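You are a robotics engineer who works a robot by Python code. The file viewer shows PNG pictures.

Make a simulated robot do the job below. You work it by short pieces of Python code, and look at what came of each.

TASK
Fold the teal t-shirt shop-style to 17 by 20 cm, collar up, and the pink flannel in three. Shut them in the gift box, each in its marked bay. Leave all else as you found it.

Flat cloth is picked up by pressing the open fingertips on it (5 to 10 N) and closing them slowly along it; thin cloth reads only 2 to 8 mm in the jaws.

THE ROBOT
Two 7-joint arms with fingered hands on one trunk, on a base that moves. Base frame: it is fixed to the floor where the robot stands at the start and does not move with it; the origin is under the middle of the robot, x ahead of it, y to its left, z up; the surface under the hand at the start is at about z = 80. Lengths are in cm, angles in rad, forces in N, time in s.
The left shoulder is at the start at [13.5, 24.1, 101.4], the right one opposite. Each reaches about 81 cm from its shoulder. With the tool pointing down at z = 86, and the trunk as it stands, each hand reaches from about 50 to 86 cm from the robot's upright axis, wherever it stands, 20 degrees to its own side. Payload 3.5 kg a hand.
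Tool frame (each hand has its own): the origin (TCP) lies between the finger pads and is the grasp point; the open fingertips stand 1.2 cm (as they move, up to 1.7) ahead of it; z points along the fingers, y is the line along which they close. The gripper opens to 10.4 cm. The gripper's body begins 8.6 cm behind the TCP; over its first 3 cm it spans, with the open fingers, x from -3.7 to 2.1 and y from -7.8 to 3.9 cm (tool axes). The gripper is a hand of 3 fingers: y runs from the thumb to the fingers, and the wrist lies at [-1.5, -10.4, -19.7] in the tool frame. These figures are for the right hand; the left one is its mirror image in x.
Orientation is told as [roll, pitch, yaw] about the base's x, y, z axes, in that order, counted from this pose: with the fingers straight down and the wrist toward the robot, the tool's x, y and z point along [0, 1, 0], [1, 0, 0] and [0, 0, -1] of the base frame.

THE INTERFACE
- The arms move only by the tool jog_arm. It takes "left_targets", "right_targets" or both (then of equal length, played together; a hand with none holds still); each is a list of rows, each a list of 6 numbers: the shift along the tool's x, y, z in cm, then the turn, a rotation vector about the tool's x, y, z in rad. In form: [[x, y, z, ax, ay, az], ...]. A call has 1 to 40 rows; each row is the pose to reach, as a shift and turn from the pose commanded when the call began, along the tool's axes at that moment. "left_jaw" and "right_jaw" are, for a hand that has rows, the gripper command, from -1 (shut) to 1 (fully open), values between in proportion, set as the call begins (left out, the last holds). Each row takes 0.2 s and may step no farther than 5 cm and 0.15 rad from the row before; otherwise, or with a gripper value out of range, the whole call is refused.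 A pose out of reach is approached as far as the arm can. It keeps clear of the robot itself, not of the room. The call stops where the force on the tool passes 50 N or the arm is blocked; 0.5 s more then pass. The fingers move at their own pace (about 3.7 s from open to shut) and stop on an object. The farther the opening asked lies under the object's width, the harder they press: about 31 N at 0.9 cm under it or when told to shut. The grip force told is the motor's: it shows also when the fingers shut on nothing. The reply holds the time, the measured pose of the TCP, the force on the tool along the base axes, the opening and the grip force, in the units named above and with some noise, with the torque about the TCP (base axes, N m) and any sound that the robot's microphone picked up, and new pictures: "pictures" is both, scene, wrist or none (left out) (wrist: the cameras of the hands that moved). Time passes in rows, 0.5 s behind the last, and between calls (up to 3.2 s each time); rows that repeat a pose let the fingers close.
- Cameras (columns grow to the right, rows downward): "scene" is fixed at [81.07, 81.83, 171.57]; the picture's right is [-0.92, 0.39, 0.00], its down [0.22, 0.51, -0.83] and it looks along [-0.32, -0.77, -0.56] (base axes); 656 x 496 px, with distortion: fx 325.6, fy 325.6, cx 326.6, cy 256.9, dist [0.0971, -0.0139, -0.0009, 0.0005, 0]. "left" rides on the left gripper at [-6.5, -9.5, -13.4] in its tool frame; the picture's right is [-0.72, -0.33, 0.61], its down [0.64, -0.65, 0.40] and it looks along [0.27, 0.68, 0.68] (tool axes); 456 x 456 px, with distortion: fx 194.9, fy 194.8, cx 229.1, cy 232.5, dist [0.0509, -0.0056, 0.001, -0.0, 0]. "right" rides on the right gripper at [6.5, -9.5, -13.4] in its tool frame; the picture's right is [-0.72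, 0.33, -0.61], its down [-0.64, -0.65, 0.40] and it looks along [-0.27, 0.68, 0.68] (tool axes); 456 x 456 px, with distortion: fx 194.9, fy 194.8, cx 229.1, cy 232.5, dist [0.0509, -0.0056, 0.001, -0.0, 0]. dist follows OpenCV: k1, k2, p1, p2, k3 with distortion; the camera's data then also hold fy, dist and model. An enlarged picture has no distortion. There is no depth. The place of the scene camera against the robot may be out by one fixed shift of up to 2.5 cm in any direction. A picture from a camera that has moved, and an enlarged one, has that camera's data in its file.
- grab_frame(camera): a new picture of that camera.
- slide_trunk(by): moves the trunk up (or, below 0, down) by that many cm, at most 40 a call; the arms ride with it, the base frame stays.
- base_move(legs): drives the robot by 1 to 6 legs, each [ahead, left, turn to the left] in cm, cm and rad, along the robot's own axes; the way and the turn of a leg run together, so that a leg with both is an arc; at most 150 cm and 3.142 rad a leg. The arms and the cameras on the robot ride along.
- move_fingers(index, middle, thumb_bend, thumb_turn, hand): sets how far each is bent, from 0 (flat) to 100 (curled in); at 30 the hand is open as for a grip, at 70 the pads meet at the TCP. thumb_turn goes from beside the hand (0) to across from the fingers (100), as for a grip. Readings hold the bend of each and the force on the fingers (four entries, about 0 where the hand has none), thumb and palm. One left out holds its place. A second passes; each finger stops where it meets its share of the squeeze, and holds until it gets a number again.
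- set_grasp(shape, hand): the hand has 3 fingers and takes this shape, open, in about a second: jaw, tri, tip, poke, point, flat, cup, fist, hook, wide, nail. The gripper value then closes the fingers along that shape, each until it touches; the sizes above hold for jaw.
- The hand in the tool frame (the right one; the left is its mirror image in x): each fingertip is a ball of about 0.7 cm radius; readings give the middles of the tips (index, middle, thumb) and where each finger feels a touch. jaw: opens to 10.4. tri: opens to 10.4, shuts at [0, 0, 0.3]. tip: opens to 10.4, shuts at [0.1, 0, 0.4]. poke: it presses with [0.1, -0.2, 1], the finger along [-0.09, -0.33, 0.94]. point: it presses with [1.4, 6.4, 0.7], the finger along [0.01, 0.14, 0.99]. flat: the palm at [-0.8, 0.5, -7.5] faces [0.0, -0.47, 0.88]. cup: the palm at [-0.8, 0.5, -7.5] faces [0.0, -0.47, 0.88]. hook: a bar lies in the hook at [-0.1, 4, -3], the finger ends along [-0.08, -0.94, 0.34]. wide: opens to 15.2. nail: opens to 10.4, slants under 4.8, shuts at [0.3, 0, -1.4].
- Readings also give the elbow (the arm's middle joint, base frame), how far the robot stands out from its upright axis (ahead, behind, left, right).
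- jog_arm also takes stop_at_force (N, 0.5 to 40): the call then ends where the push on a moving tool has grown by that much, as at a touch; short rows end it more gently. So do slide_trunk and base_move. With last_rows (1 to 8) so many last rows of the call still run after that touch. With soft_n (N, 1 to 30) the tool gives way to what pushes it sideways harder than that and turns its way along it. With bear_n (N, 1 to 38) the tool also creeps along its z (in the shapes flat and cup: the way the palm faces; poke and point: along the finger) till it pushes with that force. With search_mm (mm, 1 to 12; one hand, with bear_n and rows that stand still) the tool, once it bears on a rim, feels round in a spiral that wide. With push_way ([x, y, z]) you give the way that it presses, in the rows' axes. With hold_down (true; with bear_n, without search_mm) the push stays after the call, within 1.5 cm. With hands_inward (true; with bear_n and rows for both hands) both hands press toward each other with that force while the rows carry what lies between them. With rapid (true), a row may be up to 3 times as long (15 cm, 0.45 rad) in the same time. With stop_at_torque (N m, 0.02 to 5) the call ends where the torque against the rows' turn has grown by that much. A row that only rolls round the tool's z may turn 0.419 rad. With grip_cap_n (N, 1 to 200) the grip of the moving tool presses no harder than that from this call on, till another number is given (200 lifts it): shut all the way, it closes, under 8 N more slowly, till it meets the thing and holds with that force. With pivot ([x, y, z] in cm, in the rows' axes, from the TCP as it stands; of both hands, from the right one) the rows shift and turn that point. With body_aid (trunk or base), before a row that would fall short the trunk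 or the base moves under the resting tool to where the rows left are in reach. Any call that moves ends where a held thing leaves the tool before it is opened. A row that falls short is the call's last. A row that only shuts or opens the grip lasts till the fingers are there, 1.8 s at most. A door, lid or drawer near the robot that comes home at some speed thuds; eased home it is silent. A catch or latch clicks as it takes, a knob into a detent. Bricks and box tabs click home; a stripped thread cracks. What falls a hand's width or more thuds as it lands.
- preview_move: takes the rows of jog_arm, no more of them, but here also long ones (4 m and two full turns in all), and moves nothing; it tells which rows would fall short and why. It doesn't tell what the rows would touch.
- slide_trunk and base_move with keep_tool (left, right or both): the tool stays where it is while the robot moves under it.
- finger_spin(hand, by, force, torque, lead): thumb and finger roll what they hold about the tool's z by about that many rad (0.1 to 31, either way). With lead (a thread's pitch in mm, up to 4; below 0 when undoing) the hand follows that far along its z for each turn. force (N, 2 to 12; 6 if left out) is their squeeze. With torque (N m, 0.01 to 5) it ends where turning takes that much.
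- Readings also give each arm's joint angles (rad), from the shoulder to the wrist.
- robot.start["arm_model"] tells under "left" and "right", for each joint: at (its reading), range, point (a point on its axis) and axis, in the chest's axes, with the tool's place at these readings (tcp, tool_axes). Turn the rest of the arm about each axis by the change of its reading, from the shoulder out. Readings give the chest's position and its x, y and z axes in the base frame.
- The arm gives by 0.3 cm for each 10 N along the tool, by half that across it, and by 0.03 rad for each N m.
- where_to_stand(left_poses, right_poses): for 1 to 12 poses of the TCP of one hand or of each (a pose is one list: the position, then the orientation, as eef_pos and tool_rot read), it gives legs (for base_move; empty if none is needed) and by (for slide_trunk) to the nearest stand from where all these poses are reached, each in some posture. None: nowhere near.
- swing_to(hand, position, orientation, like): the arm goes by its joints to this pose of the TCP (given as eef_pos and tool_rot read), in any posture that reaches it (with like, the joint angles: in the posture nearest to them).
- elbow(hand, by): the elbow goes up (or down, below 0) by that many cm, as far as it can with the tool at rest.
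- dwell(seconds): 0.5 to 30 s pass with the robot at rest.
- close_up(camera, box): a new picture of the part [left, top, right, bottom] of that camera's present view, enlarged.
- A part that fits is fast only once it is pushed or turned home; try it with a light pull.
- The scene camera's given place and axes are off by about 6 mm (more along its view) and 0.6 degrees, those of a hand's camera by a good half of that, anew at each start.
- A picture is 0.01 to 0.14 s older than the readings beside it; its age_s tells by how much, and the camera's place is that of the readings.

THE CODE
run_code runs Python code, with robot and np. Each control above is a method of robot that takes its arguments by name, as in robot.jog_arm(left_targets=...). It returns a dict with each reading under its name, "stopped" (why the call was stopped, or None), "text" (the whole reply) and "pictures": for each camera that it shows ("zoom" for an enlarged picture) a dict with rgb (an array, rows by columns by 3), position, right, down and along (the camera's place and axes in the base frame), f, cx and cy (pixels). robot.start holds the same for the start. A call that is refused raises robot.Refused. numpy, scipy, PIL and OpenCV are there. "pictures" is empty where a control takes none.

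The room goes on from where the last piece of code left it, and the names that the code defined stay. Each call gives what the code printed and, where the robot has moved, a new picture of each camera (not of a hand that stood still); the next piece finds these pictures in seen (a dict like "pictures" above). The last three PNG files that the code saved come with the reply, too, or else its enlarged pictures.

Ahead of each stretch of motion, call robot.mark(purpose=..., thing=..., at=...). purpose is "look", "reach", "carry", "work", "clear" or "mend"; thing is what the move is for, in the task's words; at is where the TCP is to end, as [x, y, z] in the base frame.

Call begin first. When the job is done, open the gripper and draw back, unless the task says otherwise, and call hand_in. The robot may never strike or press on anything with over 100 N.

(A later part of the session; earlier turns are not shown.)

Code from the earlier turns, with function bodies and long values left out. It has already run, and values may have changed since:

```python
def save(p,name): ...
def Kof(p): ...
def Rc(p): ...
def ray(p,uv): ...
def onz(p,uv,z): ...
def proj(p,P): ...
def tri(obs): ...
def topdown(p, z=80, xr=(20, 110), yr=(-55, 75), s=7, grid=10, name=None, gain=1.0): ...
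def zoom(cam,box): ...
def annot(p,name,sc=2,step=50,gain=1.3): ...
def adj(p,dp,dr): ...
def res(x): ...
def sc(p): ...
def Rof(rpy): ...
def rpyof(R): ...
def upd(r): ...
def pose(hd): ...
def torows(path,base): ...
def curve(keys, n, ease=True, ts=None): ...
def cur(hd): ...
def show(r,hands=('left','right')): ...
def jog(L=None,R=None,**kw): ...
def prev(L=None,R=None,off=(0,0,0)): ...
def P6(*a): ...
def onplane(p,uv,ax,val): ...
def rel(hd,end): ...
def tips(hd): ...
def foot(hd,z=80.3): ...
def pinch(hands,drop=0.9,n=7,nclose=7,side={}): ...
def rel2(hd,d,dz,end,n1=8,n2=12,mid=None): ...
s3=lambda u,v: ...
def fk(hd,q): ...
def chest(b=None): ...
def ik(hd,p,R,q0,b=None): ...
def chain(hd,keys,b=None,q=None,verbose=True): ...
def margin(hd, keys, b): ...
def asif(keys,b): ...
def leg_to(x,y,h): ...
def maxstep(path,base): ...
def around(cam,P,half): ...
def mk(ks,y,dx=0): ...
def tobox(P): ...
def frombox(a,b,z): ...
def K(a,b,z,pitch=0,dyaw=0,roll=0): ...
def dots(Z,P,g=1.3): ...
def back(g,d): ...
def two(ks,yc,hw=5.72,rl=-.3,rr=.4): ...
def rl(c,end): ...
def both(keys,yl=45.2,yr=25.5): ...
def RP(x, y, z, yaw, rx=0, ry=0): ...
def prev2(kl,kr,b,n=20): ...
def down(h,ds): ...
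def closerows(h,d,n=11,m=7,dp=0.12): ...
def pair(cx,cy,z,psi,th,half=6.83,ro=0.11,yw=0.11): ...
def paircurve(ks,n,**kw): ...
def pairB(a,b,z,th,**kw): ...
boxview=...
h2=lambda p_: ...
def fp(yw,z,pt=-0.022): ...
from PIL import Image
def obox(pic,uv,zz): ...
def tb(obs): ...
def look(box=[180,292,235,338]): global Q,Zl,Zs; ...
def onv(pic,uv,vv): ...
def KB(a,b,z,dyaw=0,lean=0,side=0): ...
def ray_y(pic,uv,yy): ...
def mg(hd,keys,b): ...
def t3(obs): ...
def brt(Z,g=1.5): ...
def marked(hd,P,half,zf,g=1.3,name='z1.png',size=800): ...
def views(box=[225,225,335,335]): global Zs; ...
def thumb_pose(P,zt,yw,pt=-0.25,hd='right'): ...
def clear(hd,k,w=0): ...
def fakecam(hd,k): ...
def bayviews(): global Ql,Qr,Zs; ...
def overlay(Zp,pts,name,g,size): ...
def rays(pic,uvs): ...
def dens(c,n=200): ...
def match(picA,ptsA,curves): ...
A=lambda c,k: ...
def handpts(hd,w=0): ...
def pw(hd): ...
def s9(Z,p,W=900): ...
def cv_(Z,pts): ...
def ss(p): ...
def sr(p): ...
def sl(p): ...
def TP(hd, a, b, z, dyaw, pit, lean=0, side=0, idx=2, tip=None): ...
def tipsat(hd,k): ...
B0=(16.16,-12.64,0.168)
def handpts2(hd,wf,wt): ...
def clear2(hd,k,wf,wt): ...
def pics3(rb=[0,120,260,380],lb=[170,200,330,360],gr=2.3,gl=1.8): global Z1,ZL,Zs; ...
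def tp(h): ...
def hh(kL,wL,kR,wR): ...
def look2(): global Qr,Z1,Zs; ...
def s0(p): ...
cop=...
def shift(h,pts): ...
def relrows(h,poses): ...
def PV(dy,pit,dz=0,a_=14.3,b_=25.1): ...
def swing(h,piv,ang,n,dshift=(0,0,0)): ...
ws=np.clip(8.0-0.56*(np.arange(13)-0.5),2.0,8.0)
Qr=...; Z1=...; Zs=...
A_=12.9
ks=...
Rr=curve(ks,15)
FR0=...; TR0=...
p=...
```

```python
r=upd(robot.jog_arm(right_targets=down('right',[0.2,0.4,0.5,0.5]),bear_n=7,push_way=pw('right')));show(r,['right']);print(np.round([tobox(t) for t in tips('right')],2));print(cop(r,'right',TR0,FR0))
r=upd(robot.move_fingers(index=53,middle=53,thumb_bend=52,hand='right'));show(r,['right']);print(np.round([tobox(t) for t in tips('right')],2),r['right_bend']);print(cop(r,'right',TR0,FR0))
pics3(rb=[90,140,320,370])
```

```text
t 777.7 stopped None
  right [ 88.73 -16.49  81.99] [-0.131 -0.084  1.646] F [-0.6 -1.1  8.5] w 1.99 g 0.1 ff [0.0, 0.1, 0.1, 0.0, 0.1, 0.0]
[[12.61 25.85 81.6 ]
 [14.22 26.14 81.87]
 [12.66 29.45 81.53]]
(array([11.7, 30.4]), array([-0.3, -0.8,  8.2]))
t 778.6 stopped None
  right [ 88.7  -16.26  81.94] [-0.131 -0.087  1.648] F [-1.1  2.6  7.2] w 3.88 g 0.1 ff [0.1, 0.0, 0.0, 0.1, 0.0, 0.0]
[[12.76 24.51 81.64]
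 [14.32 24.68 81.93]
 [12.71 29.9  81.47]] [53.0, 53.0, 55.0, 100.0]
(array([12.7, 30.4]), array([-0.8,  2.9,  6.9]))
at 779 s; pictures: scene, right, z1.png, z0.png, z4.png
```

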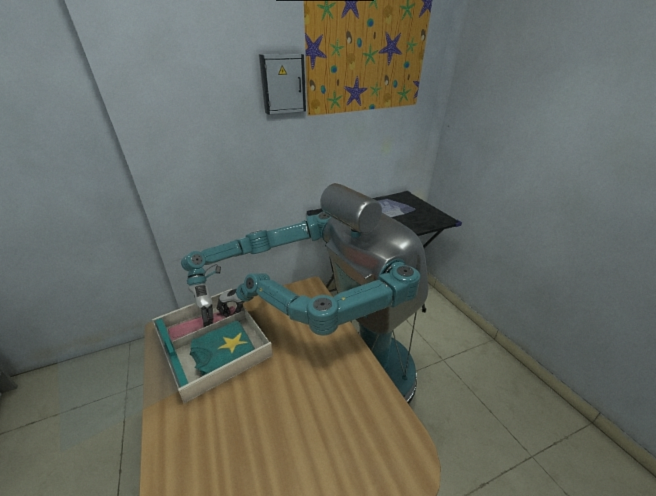

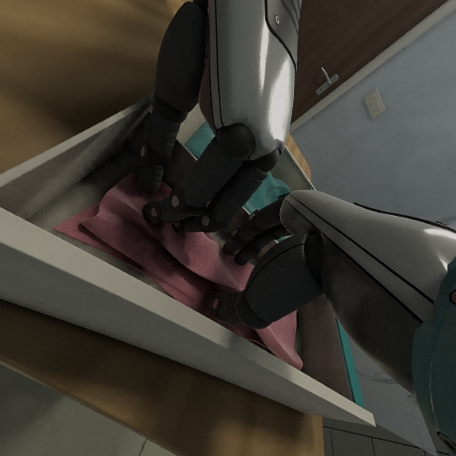

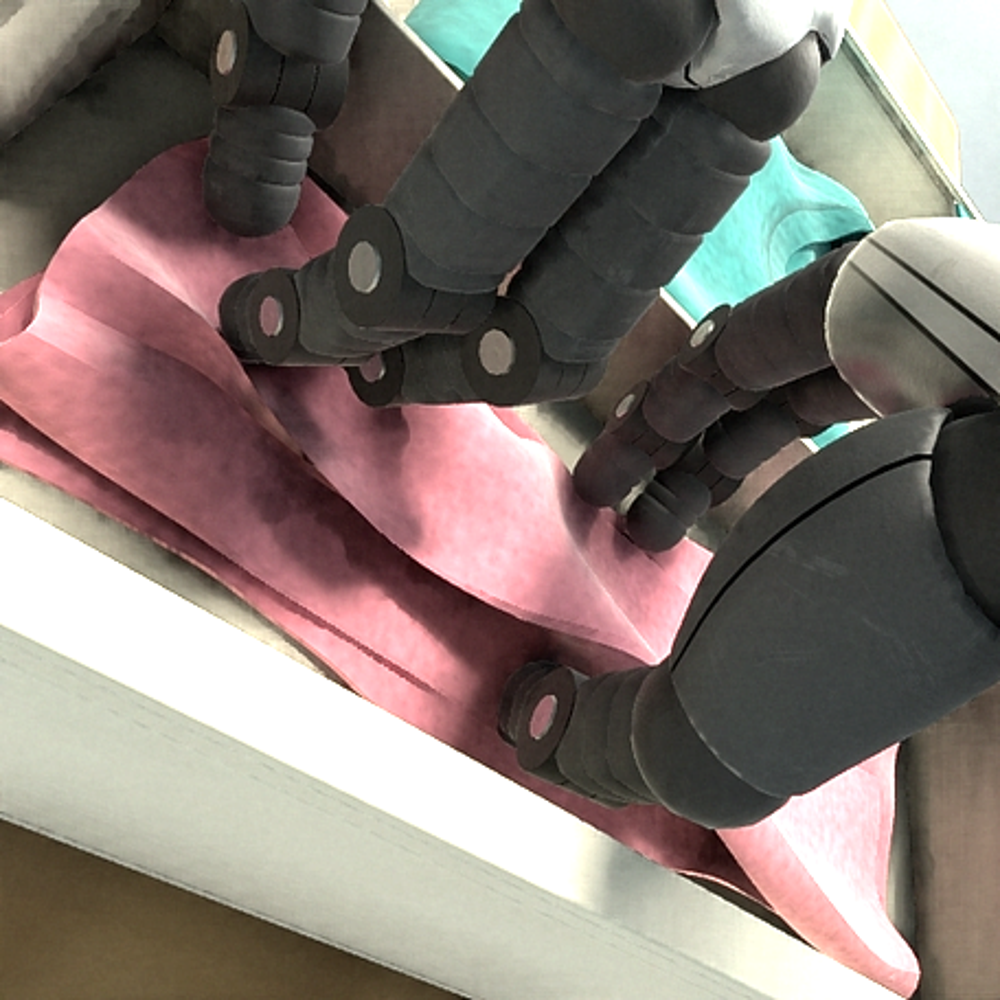

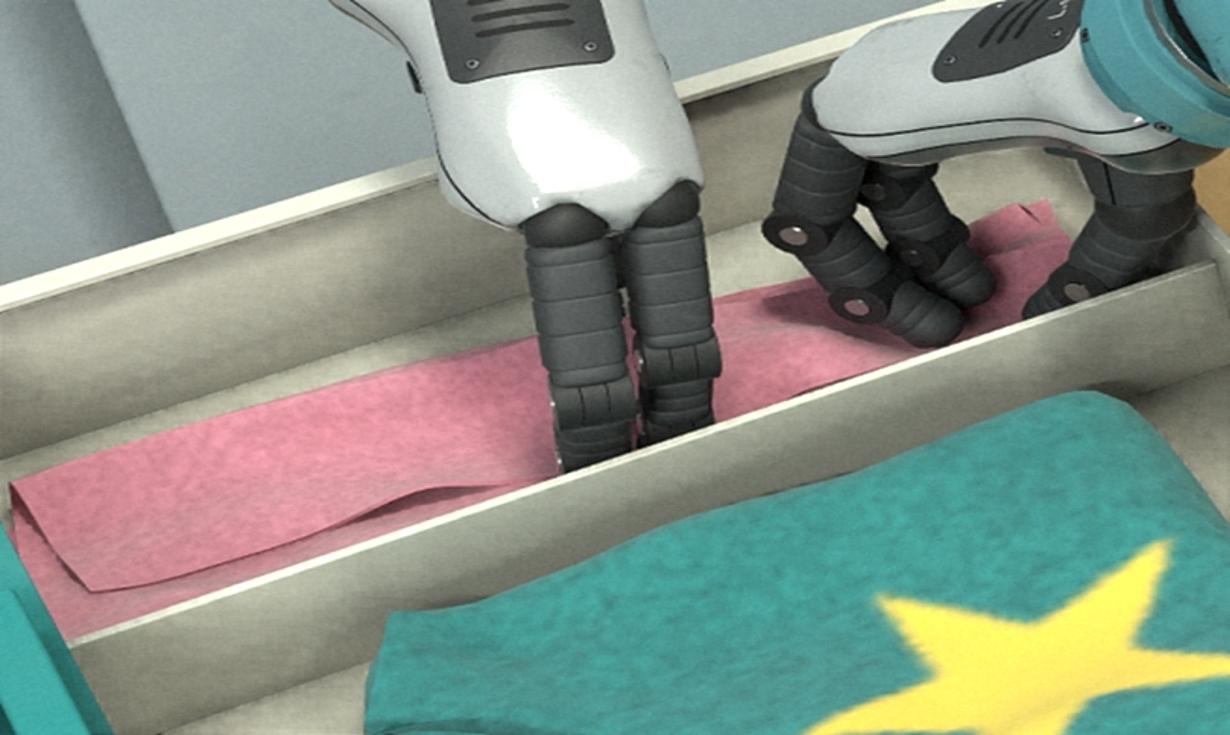

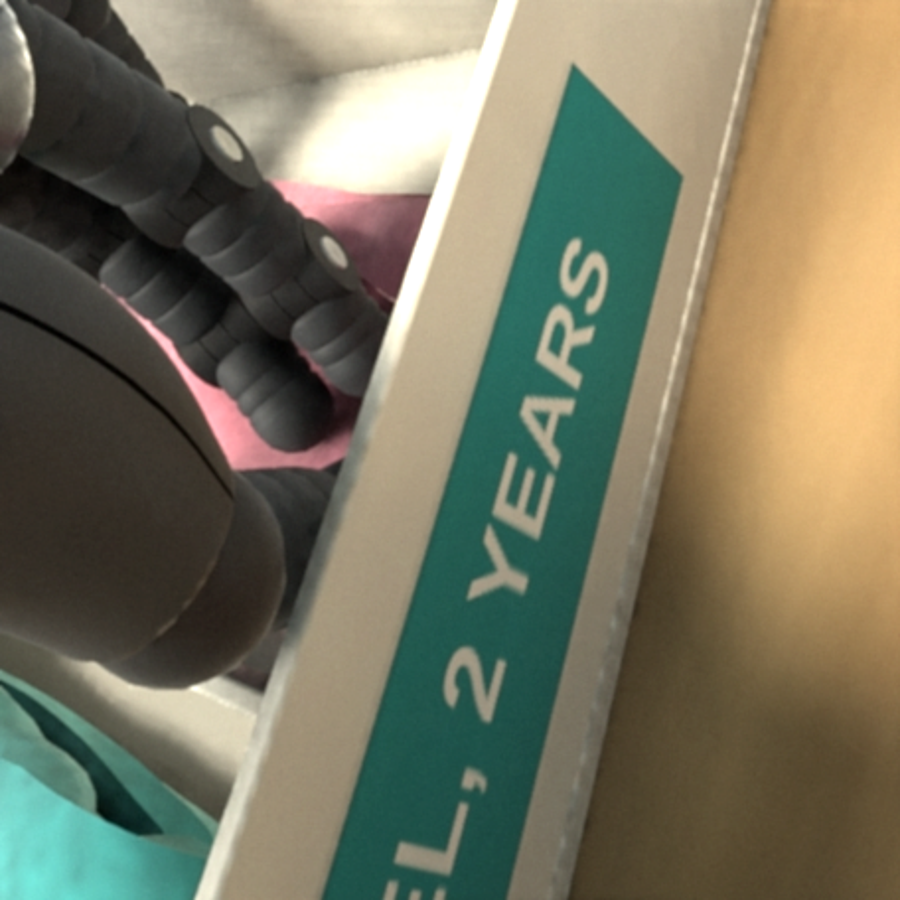

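```python
print(clear2('right',cur('right'),4.3,3.9))
r=upd(robot.jog_arm(right_targets=shift('right',[(0,0.15,0),(0,0.3,0),(0,0.3,0)]),bear_n=6,push_way=pw('right')));show(r,['right']);print(np.round([tobox(t) for t in tips('right')],2),r['right_bend'])
r=upd(robot.move_fingers(thumb_bend=46,hand='right'));show(r,['right']);print(np.round([tobox(t) for t in tips('right')],2),r['right_bend']);print(cop(r,'right',TR0,FR0),clear2('right',cur('right'),4.3,6))
pics3(rb=[90,140,320,370])
```

```text
[('div', 0.6), ('rail', 0.7)]
t 779.4 stopped None
  right [ 88.76 -16.59  81.96] [-0.129 -0.087  1.648] F [-0.7  3.1  5.1] w 3.99 g 0.1 ff [0.1, 0.1, 0.1, 0.0, 0.0, 0.0]
[[12.75 24.84 81.66]
 [14.31 25.01 81.95]
 [12.72 30.35 81.59]] [53.0, 53.0, 55.0, 100.0]
t 780.3 stopped None
  right [ 88.74 -16.57  82.02] [-0.131 -0.086  1.648] F [-1.5  3.3  6.6] w 4.83 g 0.0 ff [0.0, 0.0, 0.0, 0.1, 0.1, 0.1]
[[12.73 24.82 81.72]
 [14.29 24.99 82.01]
 [12.73 31.15 81.47]] [53.0, 53.0, 50.0, 100.0]
(array([12.7, 33.4]), array([-1.2,  3.6,  6.3])) [('rail', -0.0), ('right', 0.6)]
at 780 s; pictures: scene, right, z1.png, z0.png, z4.png
```

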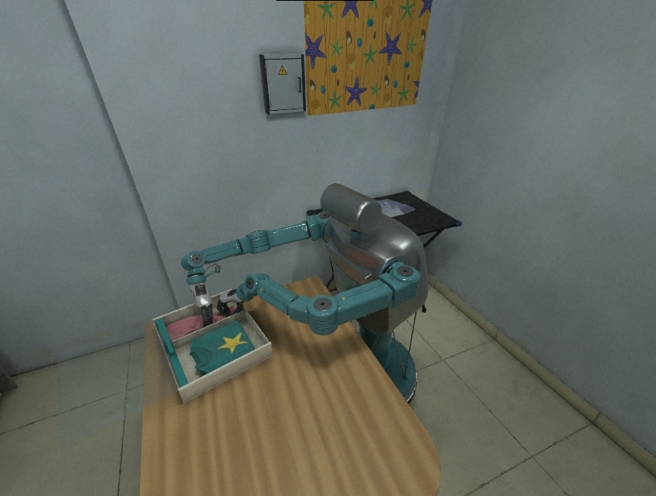

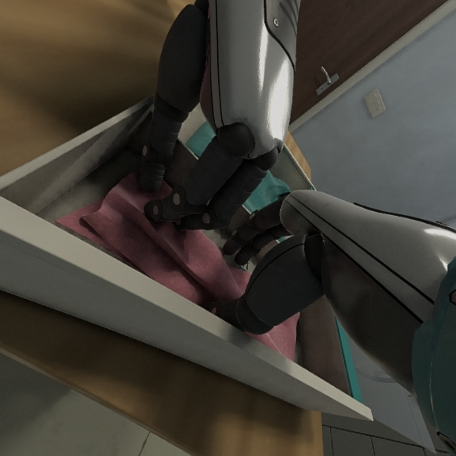

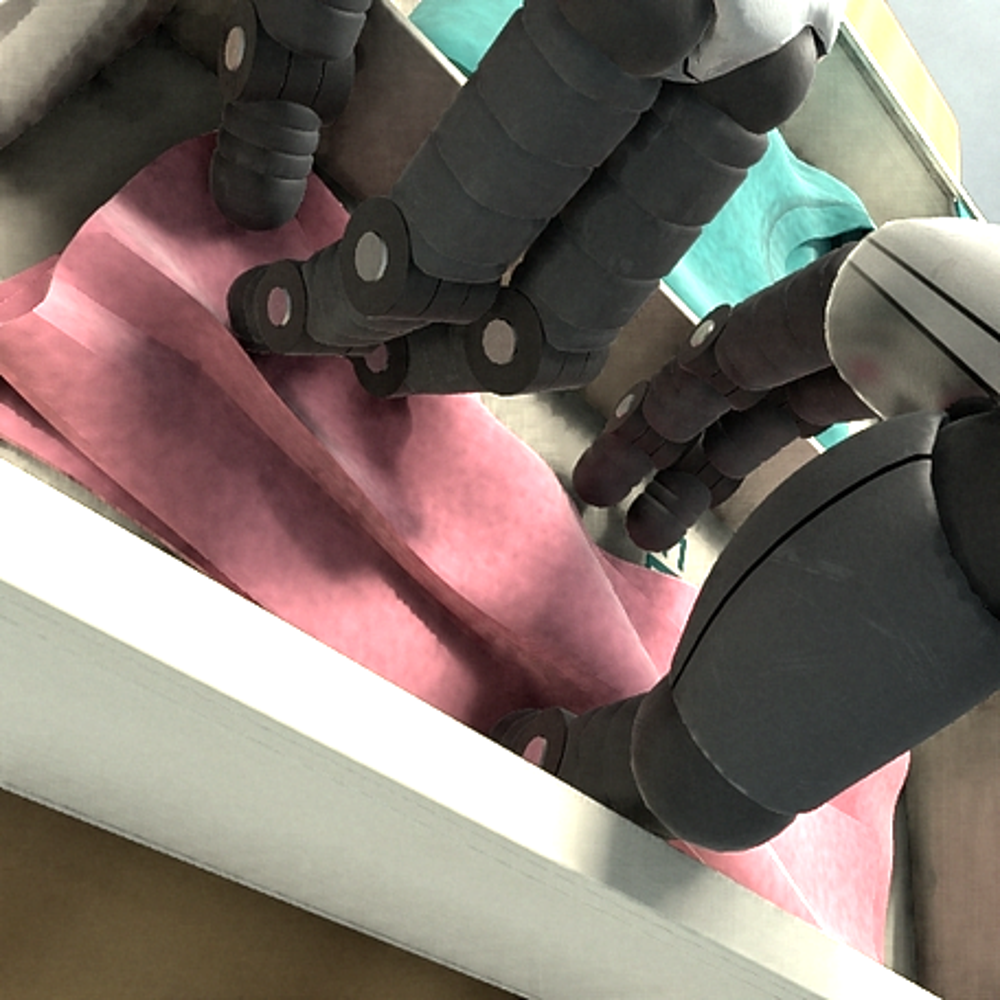

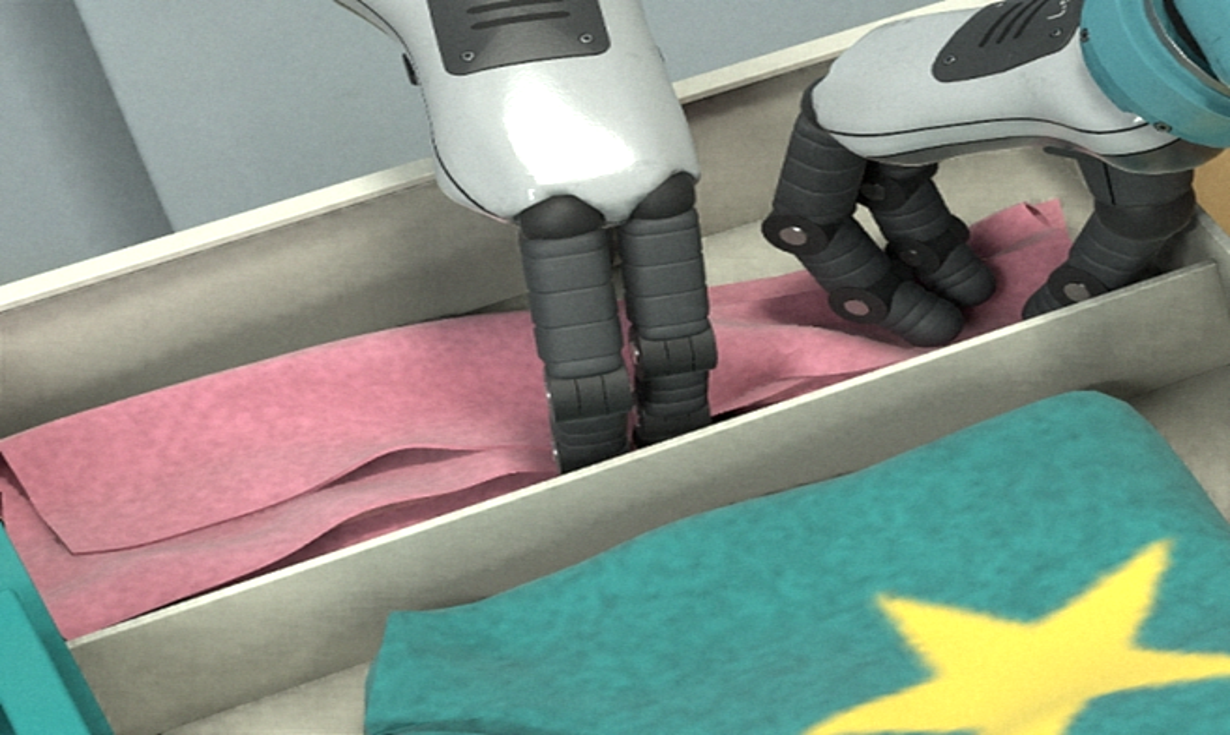

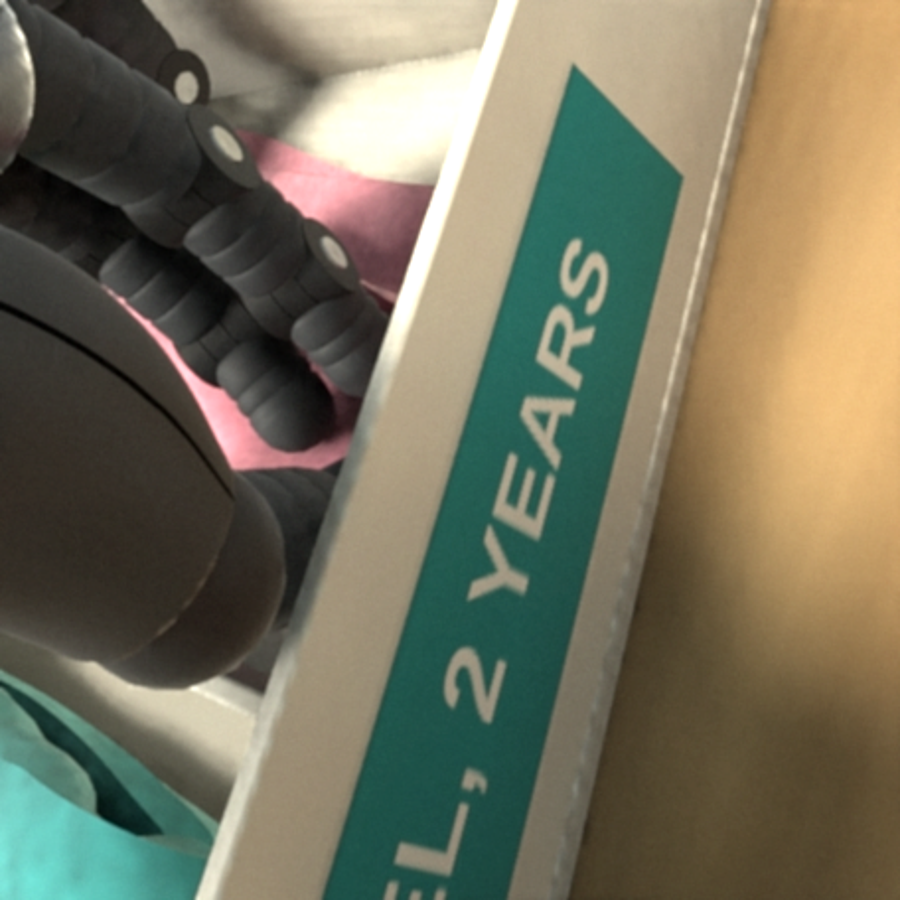

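```python
r=upd(robot.jog_arm(right_targets=shift('right',[(0,-0.2,0),(0,-0.45,0),(0,-0.55,0),(0,-0.55,0)]),bear_n=6,push_way=pw('right')));show(r,['right']);print(np.round([tobox(t) for t in tips('right')],2),r['right_bend'],clear2('right',cur('right'),4.3,5.5))
r=upd(robot.move_fingers(thumb_bend=57,hand='right'));show(r,['right']);print(np.round([tobox(t) for t in tips('right')],2),r['right_bend'])
pics3(rb=[90,140,320,370])
```

```text
t 781.5 stopped None
  right [ 88.69 -16.12  82.02] [-0.131 -0.082  1.648] F [-0.9  0.9  6.1] w 5.21 g 0.1 ff [0.0, 0.0, 0.1, 0.0, 0.1, 0.1]
[[12.78 24.37 81.71]
 [14.34 24.54 82.  ]
 [12.68 31.1  81.49]] [53.0, 53.0, 49.0, 100.0] [('div', 0.4), ('rail', 0.6)]
t 782.4 stopped None
  right [ 88.73 -16.27  82.  ] [-0.131 -0.082  1.646] F [ 0.4 -2.2  5.9] w 4.38 g 0.1 ff [0.0, 0.0, 0.0, 0.1, 0.0, 0.0]
[[12.79 24.52 81.69]
 [14.35 24.7  81.98]
 [12.75 30.33 81.43]] [53.0, 53.0, 52.0, 100.0]
at 782 s; pictures: scene, right, z1.png, z0.png, z4.png
```

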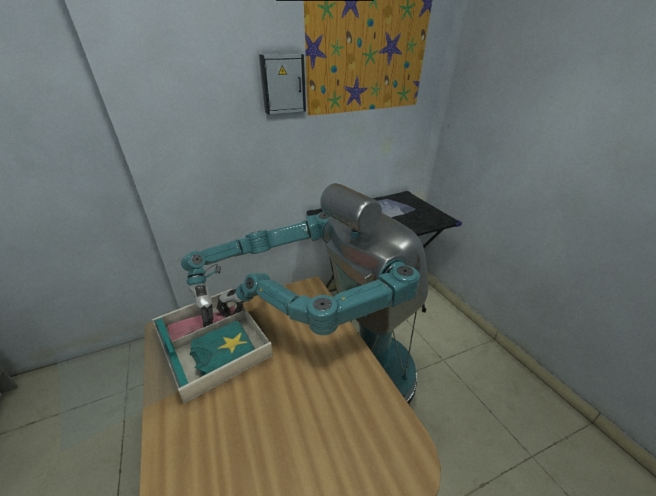

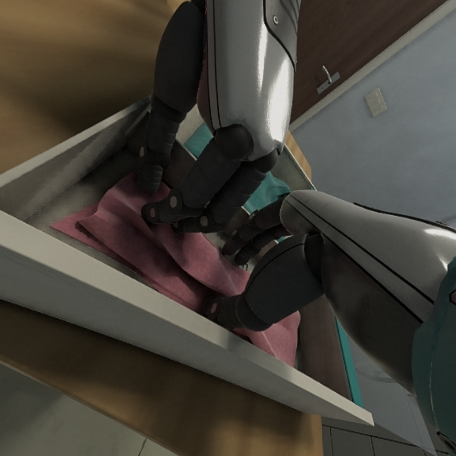

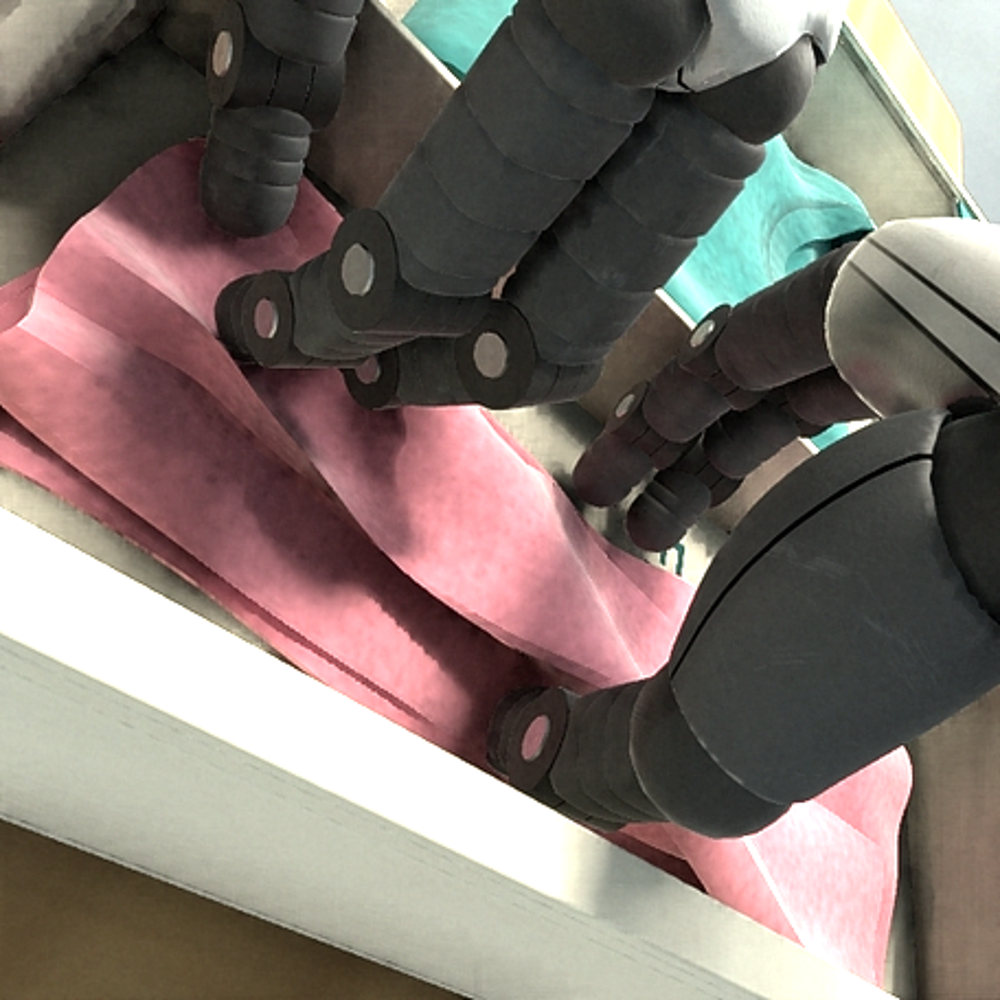

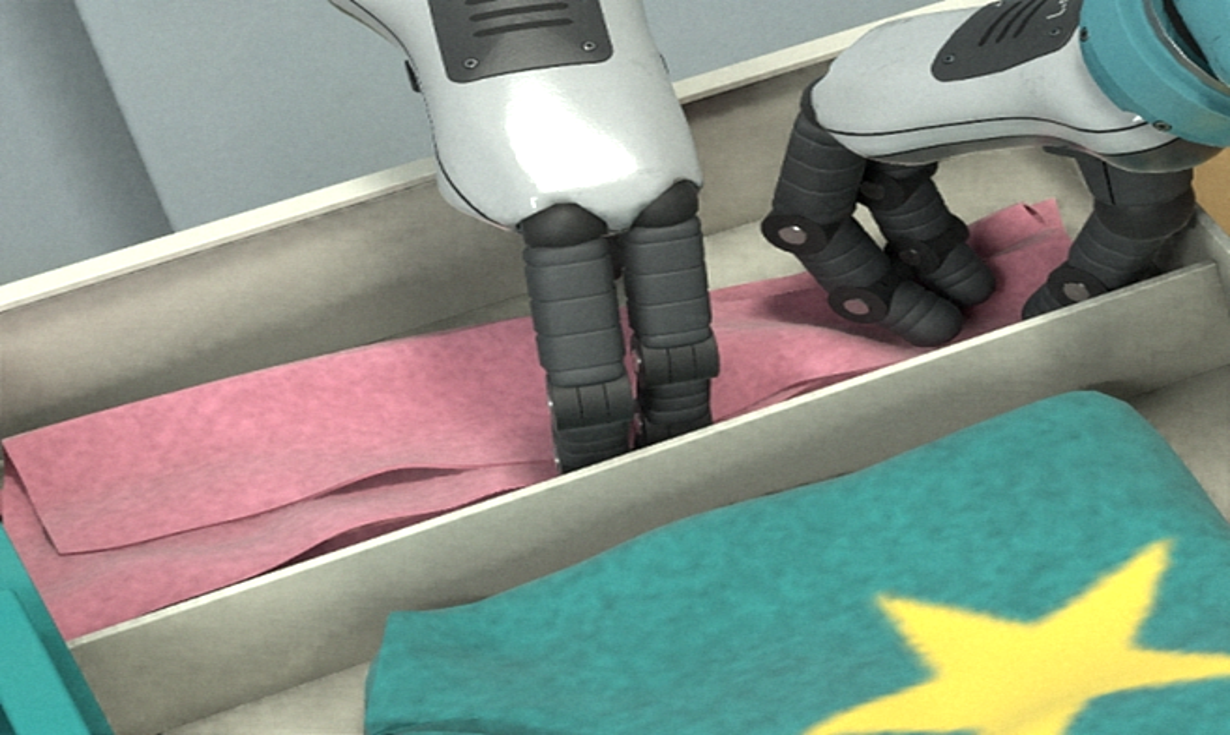

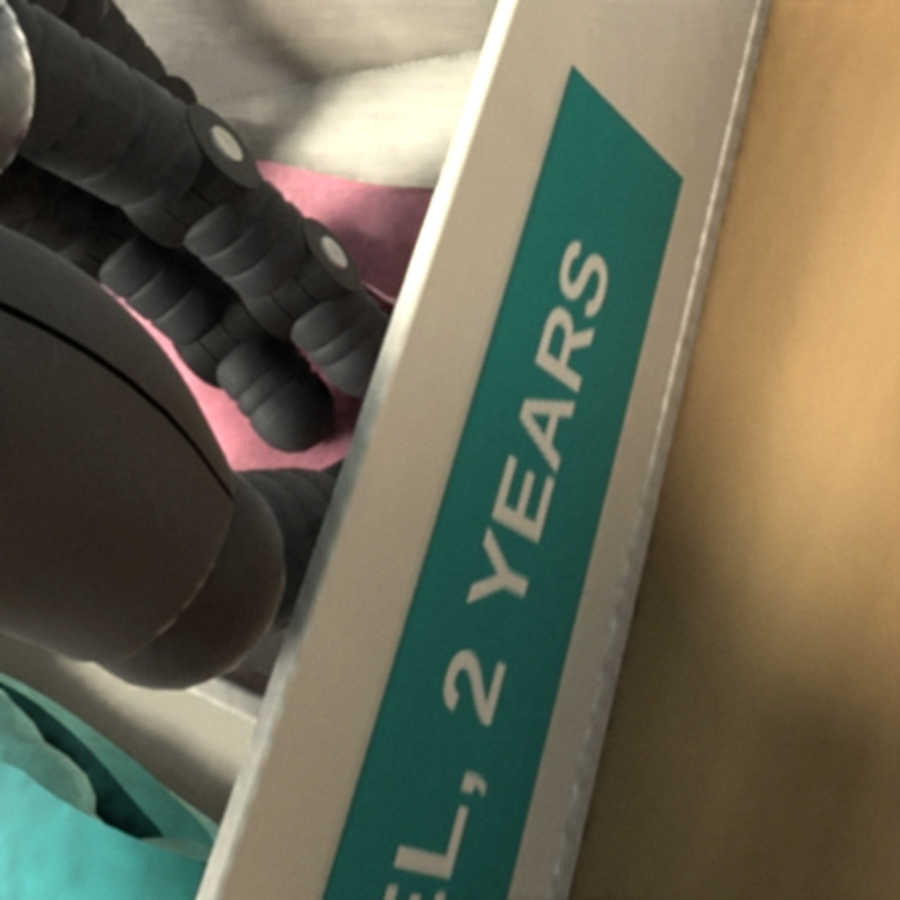

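```python
ks=[list(cur('right')),KB(13.0,27.3,84.2,1.42,0.14,0.04),KB(14.0,27.6,87.8,1.3,0.13),KB(17.0,28.0,88.4,0.8,0.05),KB(18.3,28.2,86.3,0.42,0.0)]
Rr=curve(ks,18)
ws=np.r_[[4.4]*6,np.clip(4.4+0.56*(np.arange(12)+0.5),4.4,7.9)]
print([clear('right',k,w)[:2] for k,w in zip(Rr,ws)],[hh(cur('left'),1.6,k,w) for k,w in zip(Rr,ws)],[round(float(k[0][2]),1) for k in Rr])
p=prev(None,Rr)
if 'every row' in p['text'] and min(clear('right',k,w)[1] for k,w in zip(Rr,ws))>=0.35 and min(hh(cur('left'),1.6,k,w) for k,w in zip(Rr,ws))>=0.9:
    robot.mark(purpose='reach',thing='pink flannel',at=[float(x) for x in ks[-1][:3]])
    r=jog(None,Rr[:7]); r=jog(None,Rr[7:],right_jaw=0.52); tp('right'); tp('left'); look2()
```

```text
[('div', 0.6), ('div', 0.8), ('rail', 1.2), ('rail', 1.5), ('rail', 1.9), ('rail', 2.2), ('rail', 2.2), ('rail', 2.1), ('rail', 2.0), ('rail', 2.0), ('rail', 1.9), ('rail', 1.9), ('rail', 1.8), ('rail', 1.7), ('rail', 1.7), ('rail', 1.7), ('bar', 1.4), ('bar', 1.2)] [1.6, 2.2, 2.3, 2.8, 3.8, 4.4, 5.2, 5.5, 5.3, 5.3, 5.2, 5.2, 4.7, 4.0, 3.6, 3.4, 3.4, 3.5] [82.9, 84.0, 85.1, 86.3, 87.4, 87.9, 88.0, 88.2, 88.3, 88.4, 88.4, 88.4, 88.2, 87.9, 87.5, 87.0, 86.6, 86.3]
every row is in reach
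right fingertips at the last pose, as now bent (base frame): [[96.1, -13.7, 85.6], [97.1, -15.0, 85.5], [91.8, -17.8, 85.6]]
t 784.3 stopped None
  right [ 90.39 -16.16  87.69] [-0.11  -0.044  1.426] F [-0.3 -0.1  0.1] w 4.09 g 0.0 ff [0.0, 0.1, 0.0, 0.0, 0.1, 0.0]
t 786.8 stopped None
  right [ 94.24 -15.88  86.32] [-0.002 -0.002  0.635] F [-0.8  0.1  0.3] w 7.7 g 0.0 ff [0.1, 0.1, 0.0, 0.0, 0.0, 0.0]
right [[22.5, 25.7, 85.9], [23.0, 27.3, 85.9], [14.1, 30.2, 86.0]]
left [[4.9, 26.9, 81.8], [6.0, 25.8, 81.7], [3.5, 24.6, 81.5]]
at 787 s; pictures: scene, right, z1.png, z2.png, z0.png
```

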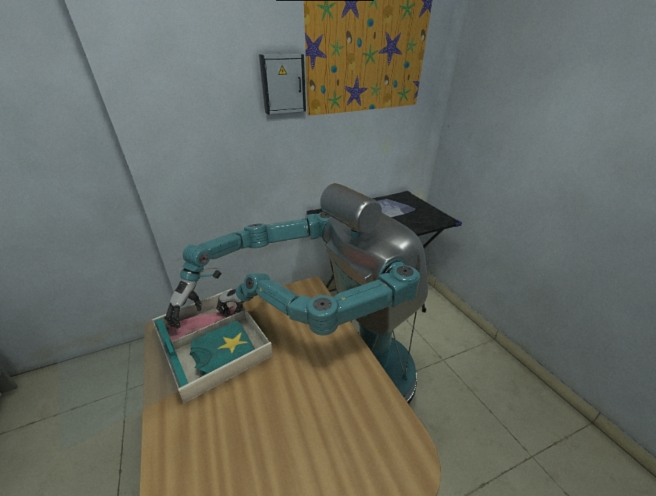

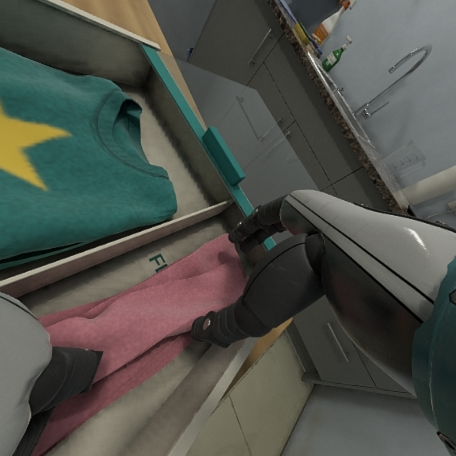

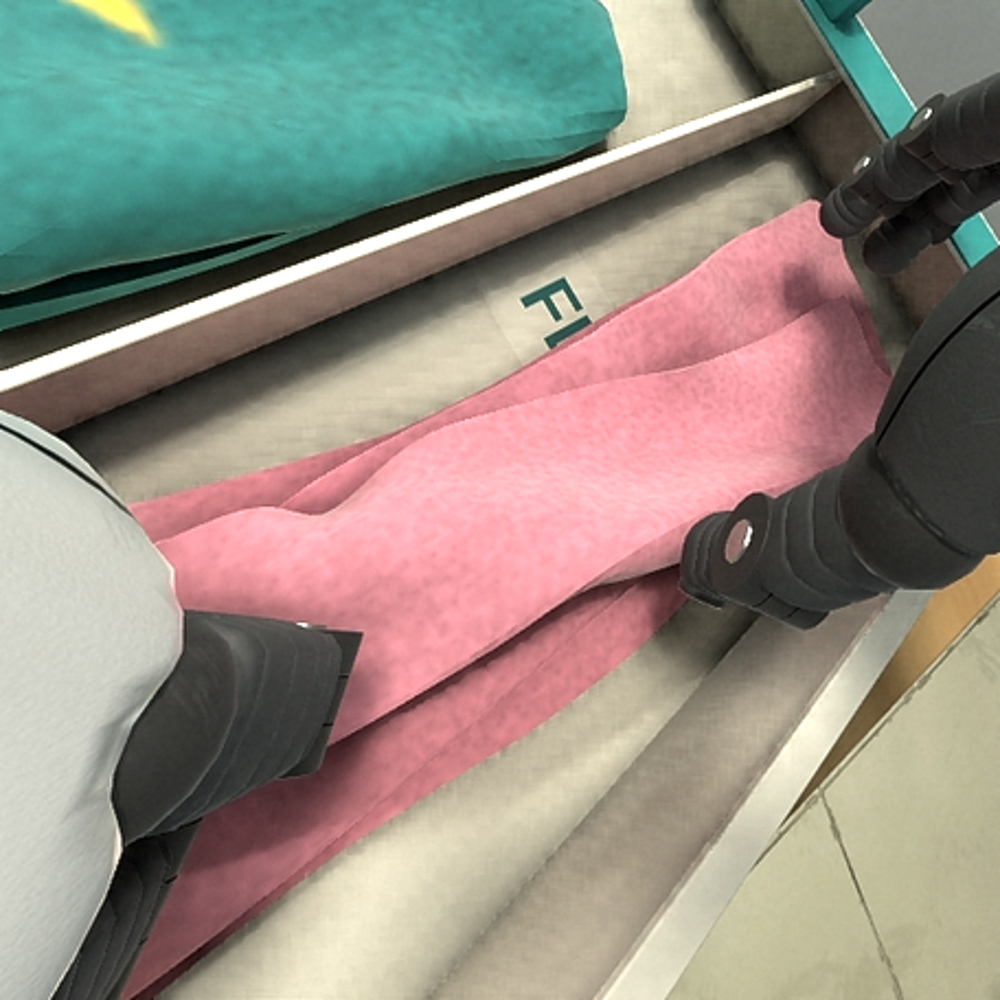

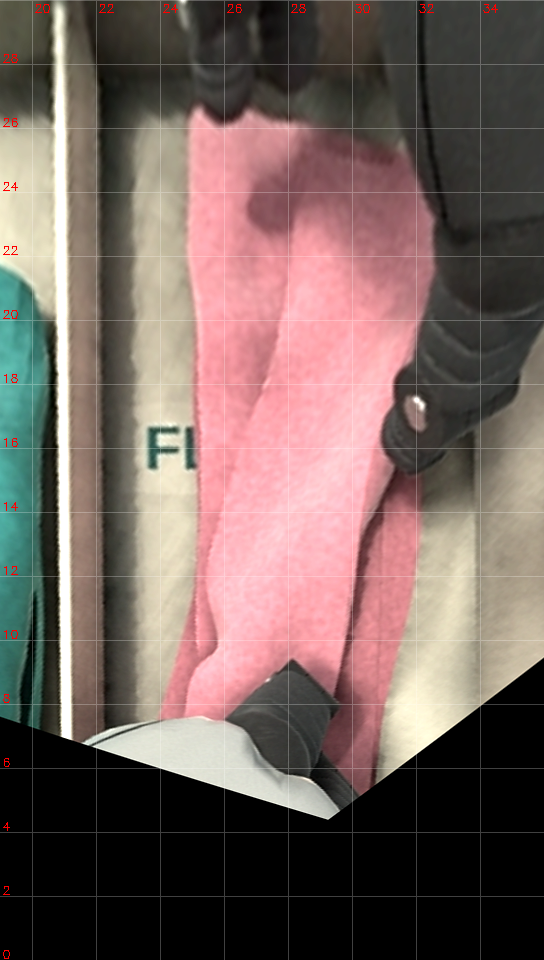

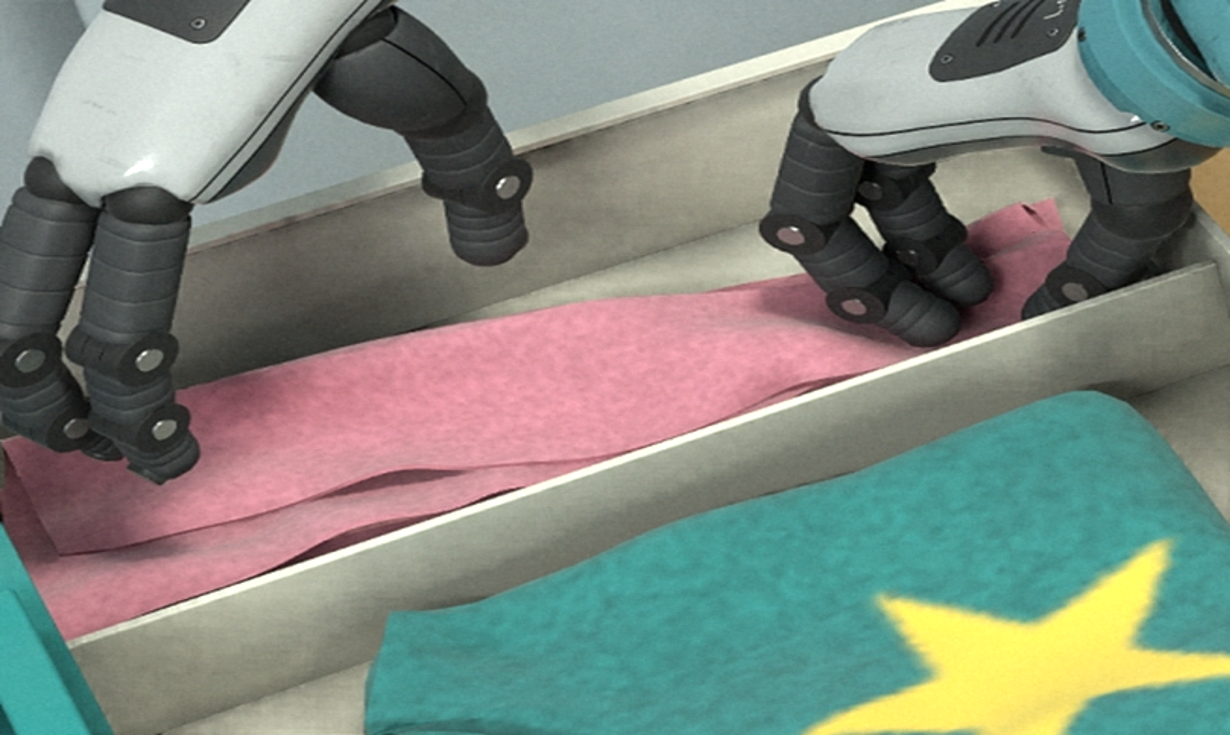

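```python
tI=[0.57,4.62,0.38]
def PI(a_,b_,z_,dy,pit=0.018): return TP('right',a_,b_,z_,dy,pit,0,0,tip=tI)
kD=PI(22.1,25.65,81.75,0.55); print(tipsat('right',kD),clear2('right',kD,7.8,7.8),mg('right',[kD],B0))
Rr=curve([list(cur('right')),PI(22.1,25.7,83.6,0.57),kD],8)
print([clear2('right',k,7.8,7.8)[0] for k in Rr])
S=curve([PI(22.1,25.65,81.4,0.55),PI(22.1,25.4,81.4,0.3),PI(22.1,24.0,81.4,0.02)],14)
print([clear2('right',k,7.8,7.8)[0] for k in S],[hh(cur('left'),1.6,k,7.8) for k in S])
p=prev(None,Rr+S)
if 'every row' in p['text'] and min(clear2('right',k,7.8,7.8)[0][1] for k in Rr+S)>=0.3:
    robot.mark(purpose='reach',thing='pink flannel',at=[float(x) for x in kD[:3]])
    r=jog(None,Rr+[Rr[-1]]); TR0=np.array(r['right_ft_torque']); FR0=np.array(r['right_ft_force'])
    robot.mark(purpose='work',thing='pink flannel',at=[float(x) for x in S[-1][0]])
    r=upd(robot.jog_arm(right_targets=down('right',[0.25,0.45,0.55,0.55]),bear_n=6));show(r,['right']);print(np.round([tobox(t) for t in tips('right')],2));print(cop(r,'right',TR0,FR0))
    look2()
```

```text
[[22.2, 25.6, 81.7], [23.0, 27.1, 81.7], [14.4, 31.1, 81.9]] [('rail', 1.0), ('bar', 1.0)] (0.0, 55.5, 0.76)
[('bar', 1.1), ('bar', 1.1), ('rail', 1.0), ('rail', 0.7), ('rail', 0.7), ('rail', 0.7), ('rail', 0.9), ('rail', 1.0)]
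[('rail', 0.8), ('rail', 0.9), ('rail', 1.1), ('bar', 1.3), ('bar', 1.3), ('bar', 1.4), ('bar', 1.5), ('bar', 1.5), ('bar', 1.6), ('bar', 1.6), ('div', 1.6), ('div', 1.4), ('div', 1.2), ('div', 1.1)] [0.9, 0.8, 1.0, 1.4, 1.6, 1.1, 0.9, 0.7, 1.5, 1.4, 1.0, 0.9, 1.3, 1.5]
every row is in reach
right fingertips at the last pose, as now bent (base frame): [[97.0, -10.9, 81.3], [97.4, -12.6, 81.3], [88.0, -13.6, 81.6]]
t 788.7 stopped None
  right [ 94.33 -16.19  82.19] [0.    0.021 0.761] F [0.1 0.2 0.4] w 7.7 g 0.1 ff [0.0, 0.0, 0.0, 0.0, 0.0, 0.0]
t 789.7 stopped None
  right [ 94.47 -16.15  81.8 ] [-0.002  0.005  0.761] F [-1.8 -1.6  7.5] w 7.63 g 0.1 ff [0.1, 0.0, 0.1, 0.1, 0.0, 0.0]
[[22.12 25.64 81.36]
 [23.   27.03 81.34]
 [14.51 31.05 81.47]]
(array([24.7, 25.5]), array([-1.9, -1.8,  7.1]))
at 790 s; pictures: scene, right, z1.png, z2.png, z0.png
```

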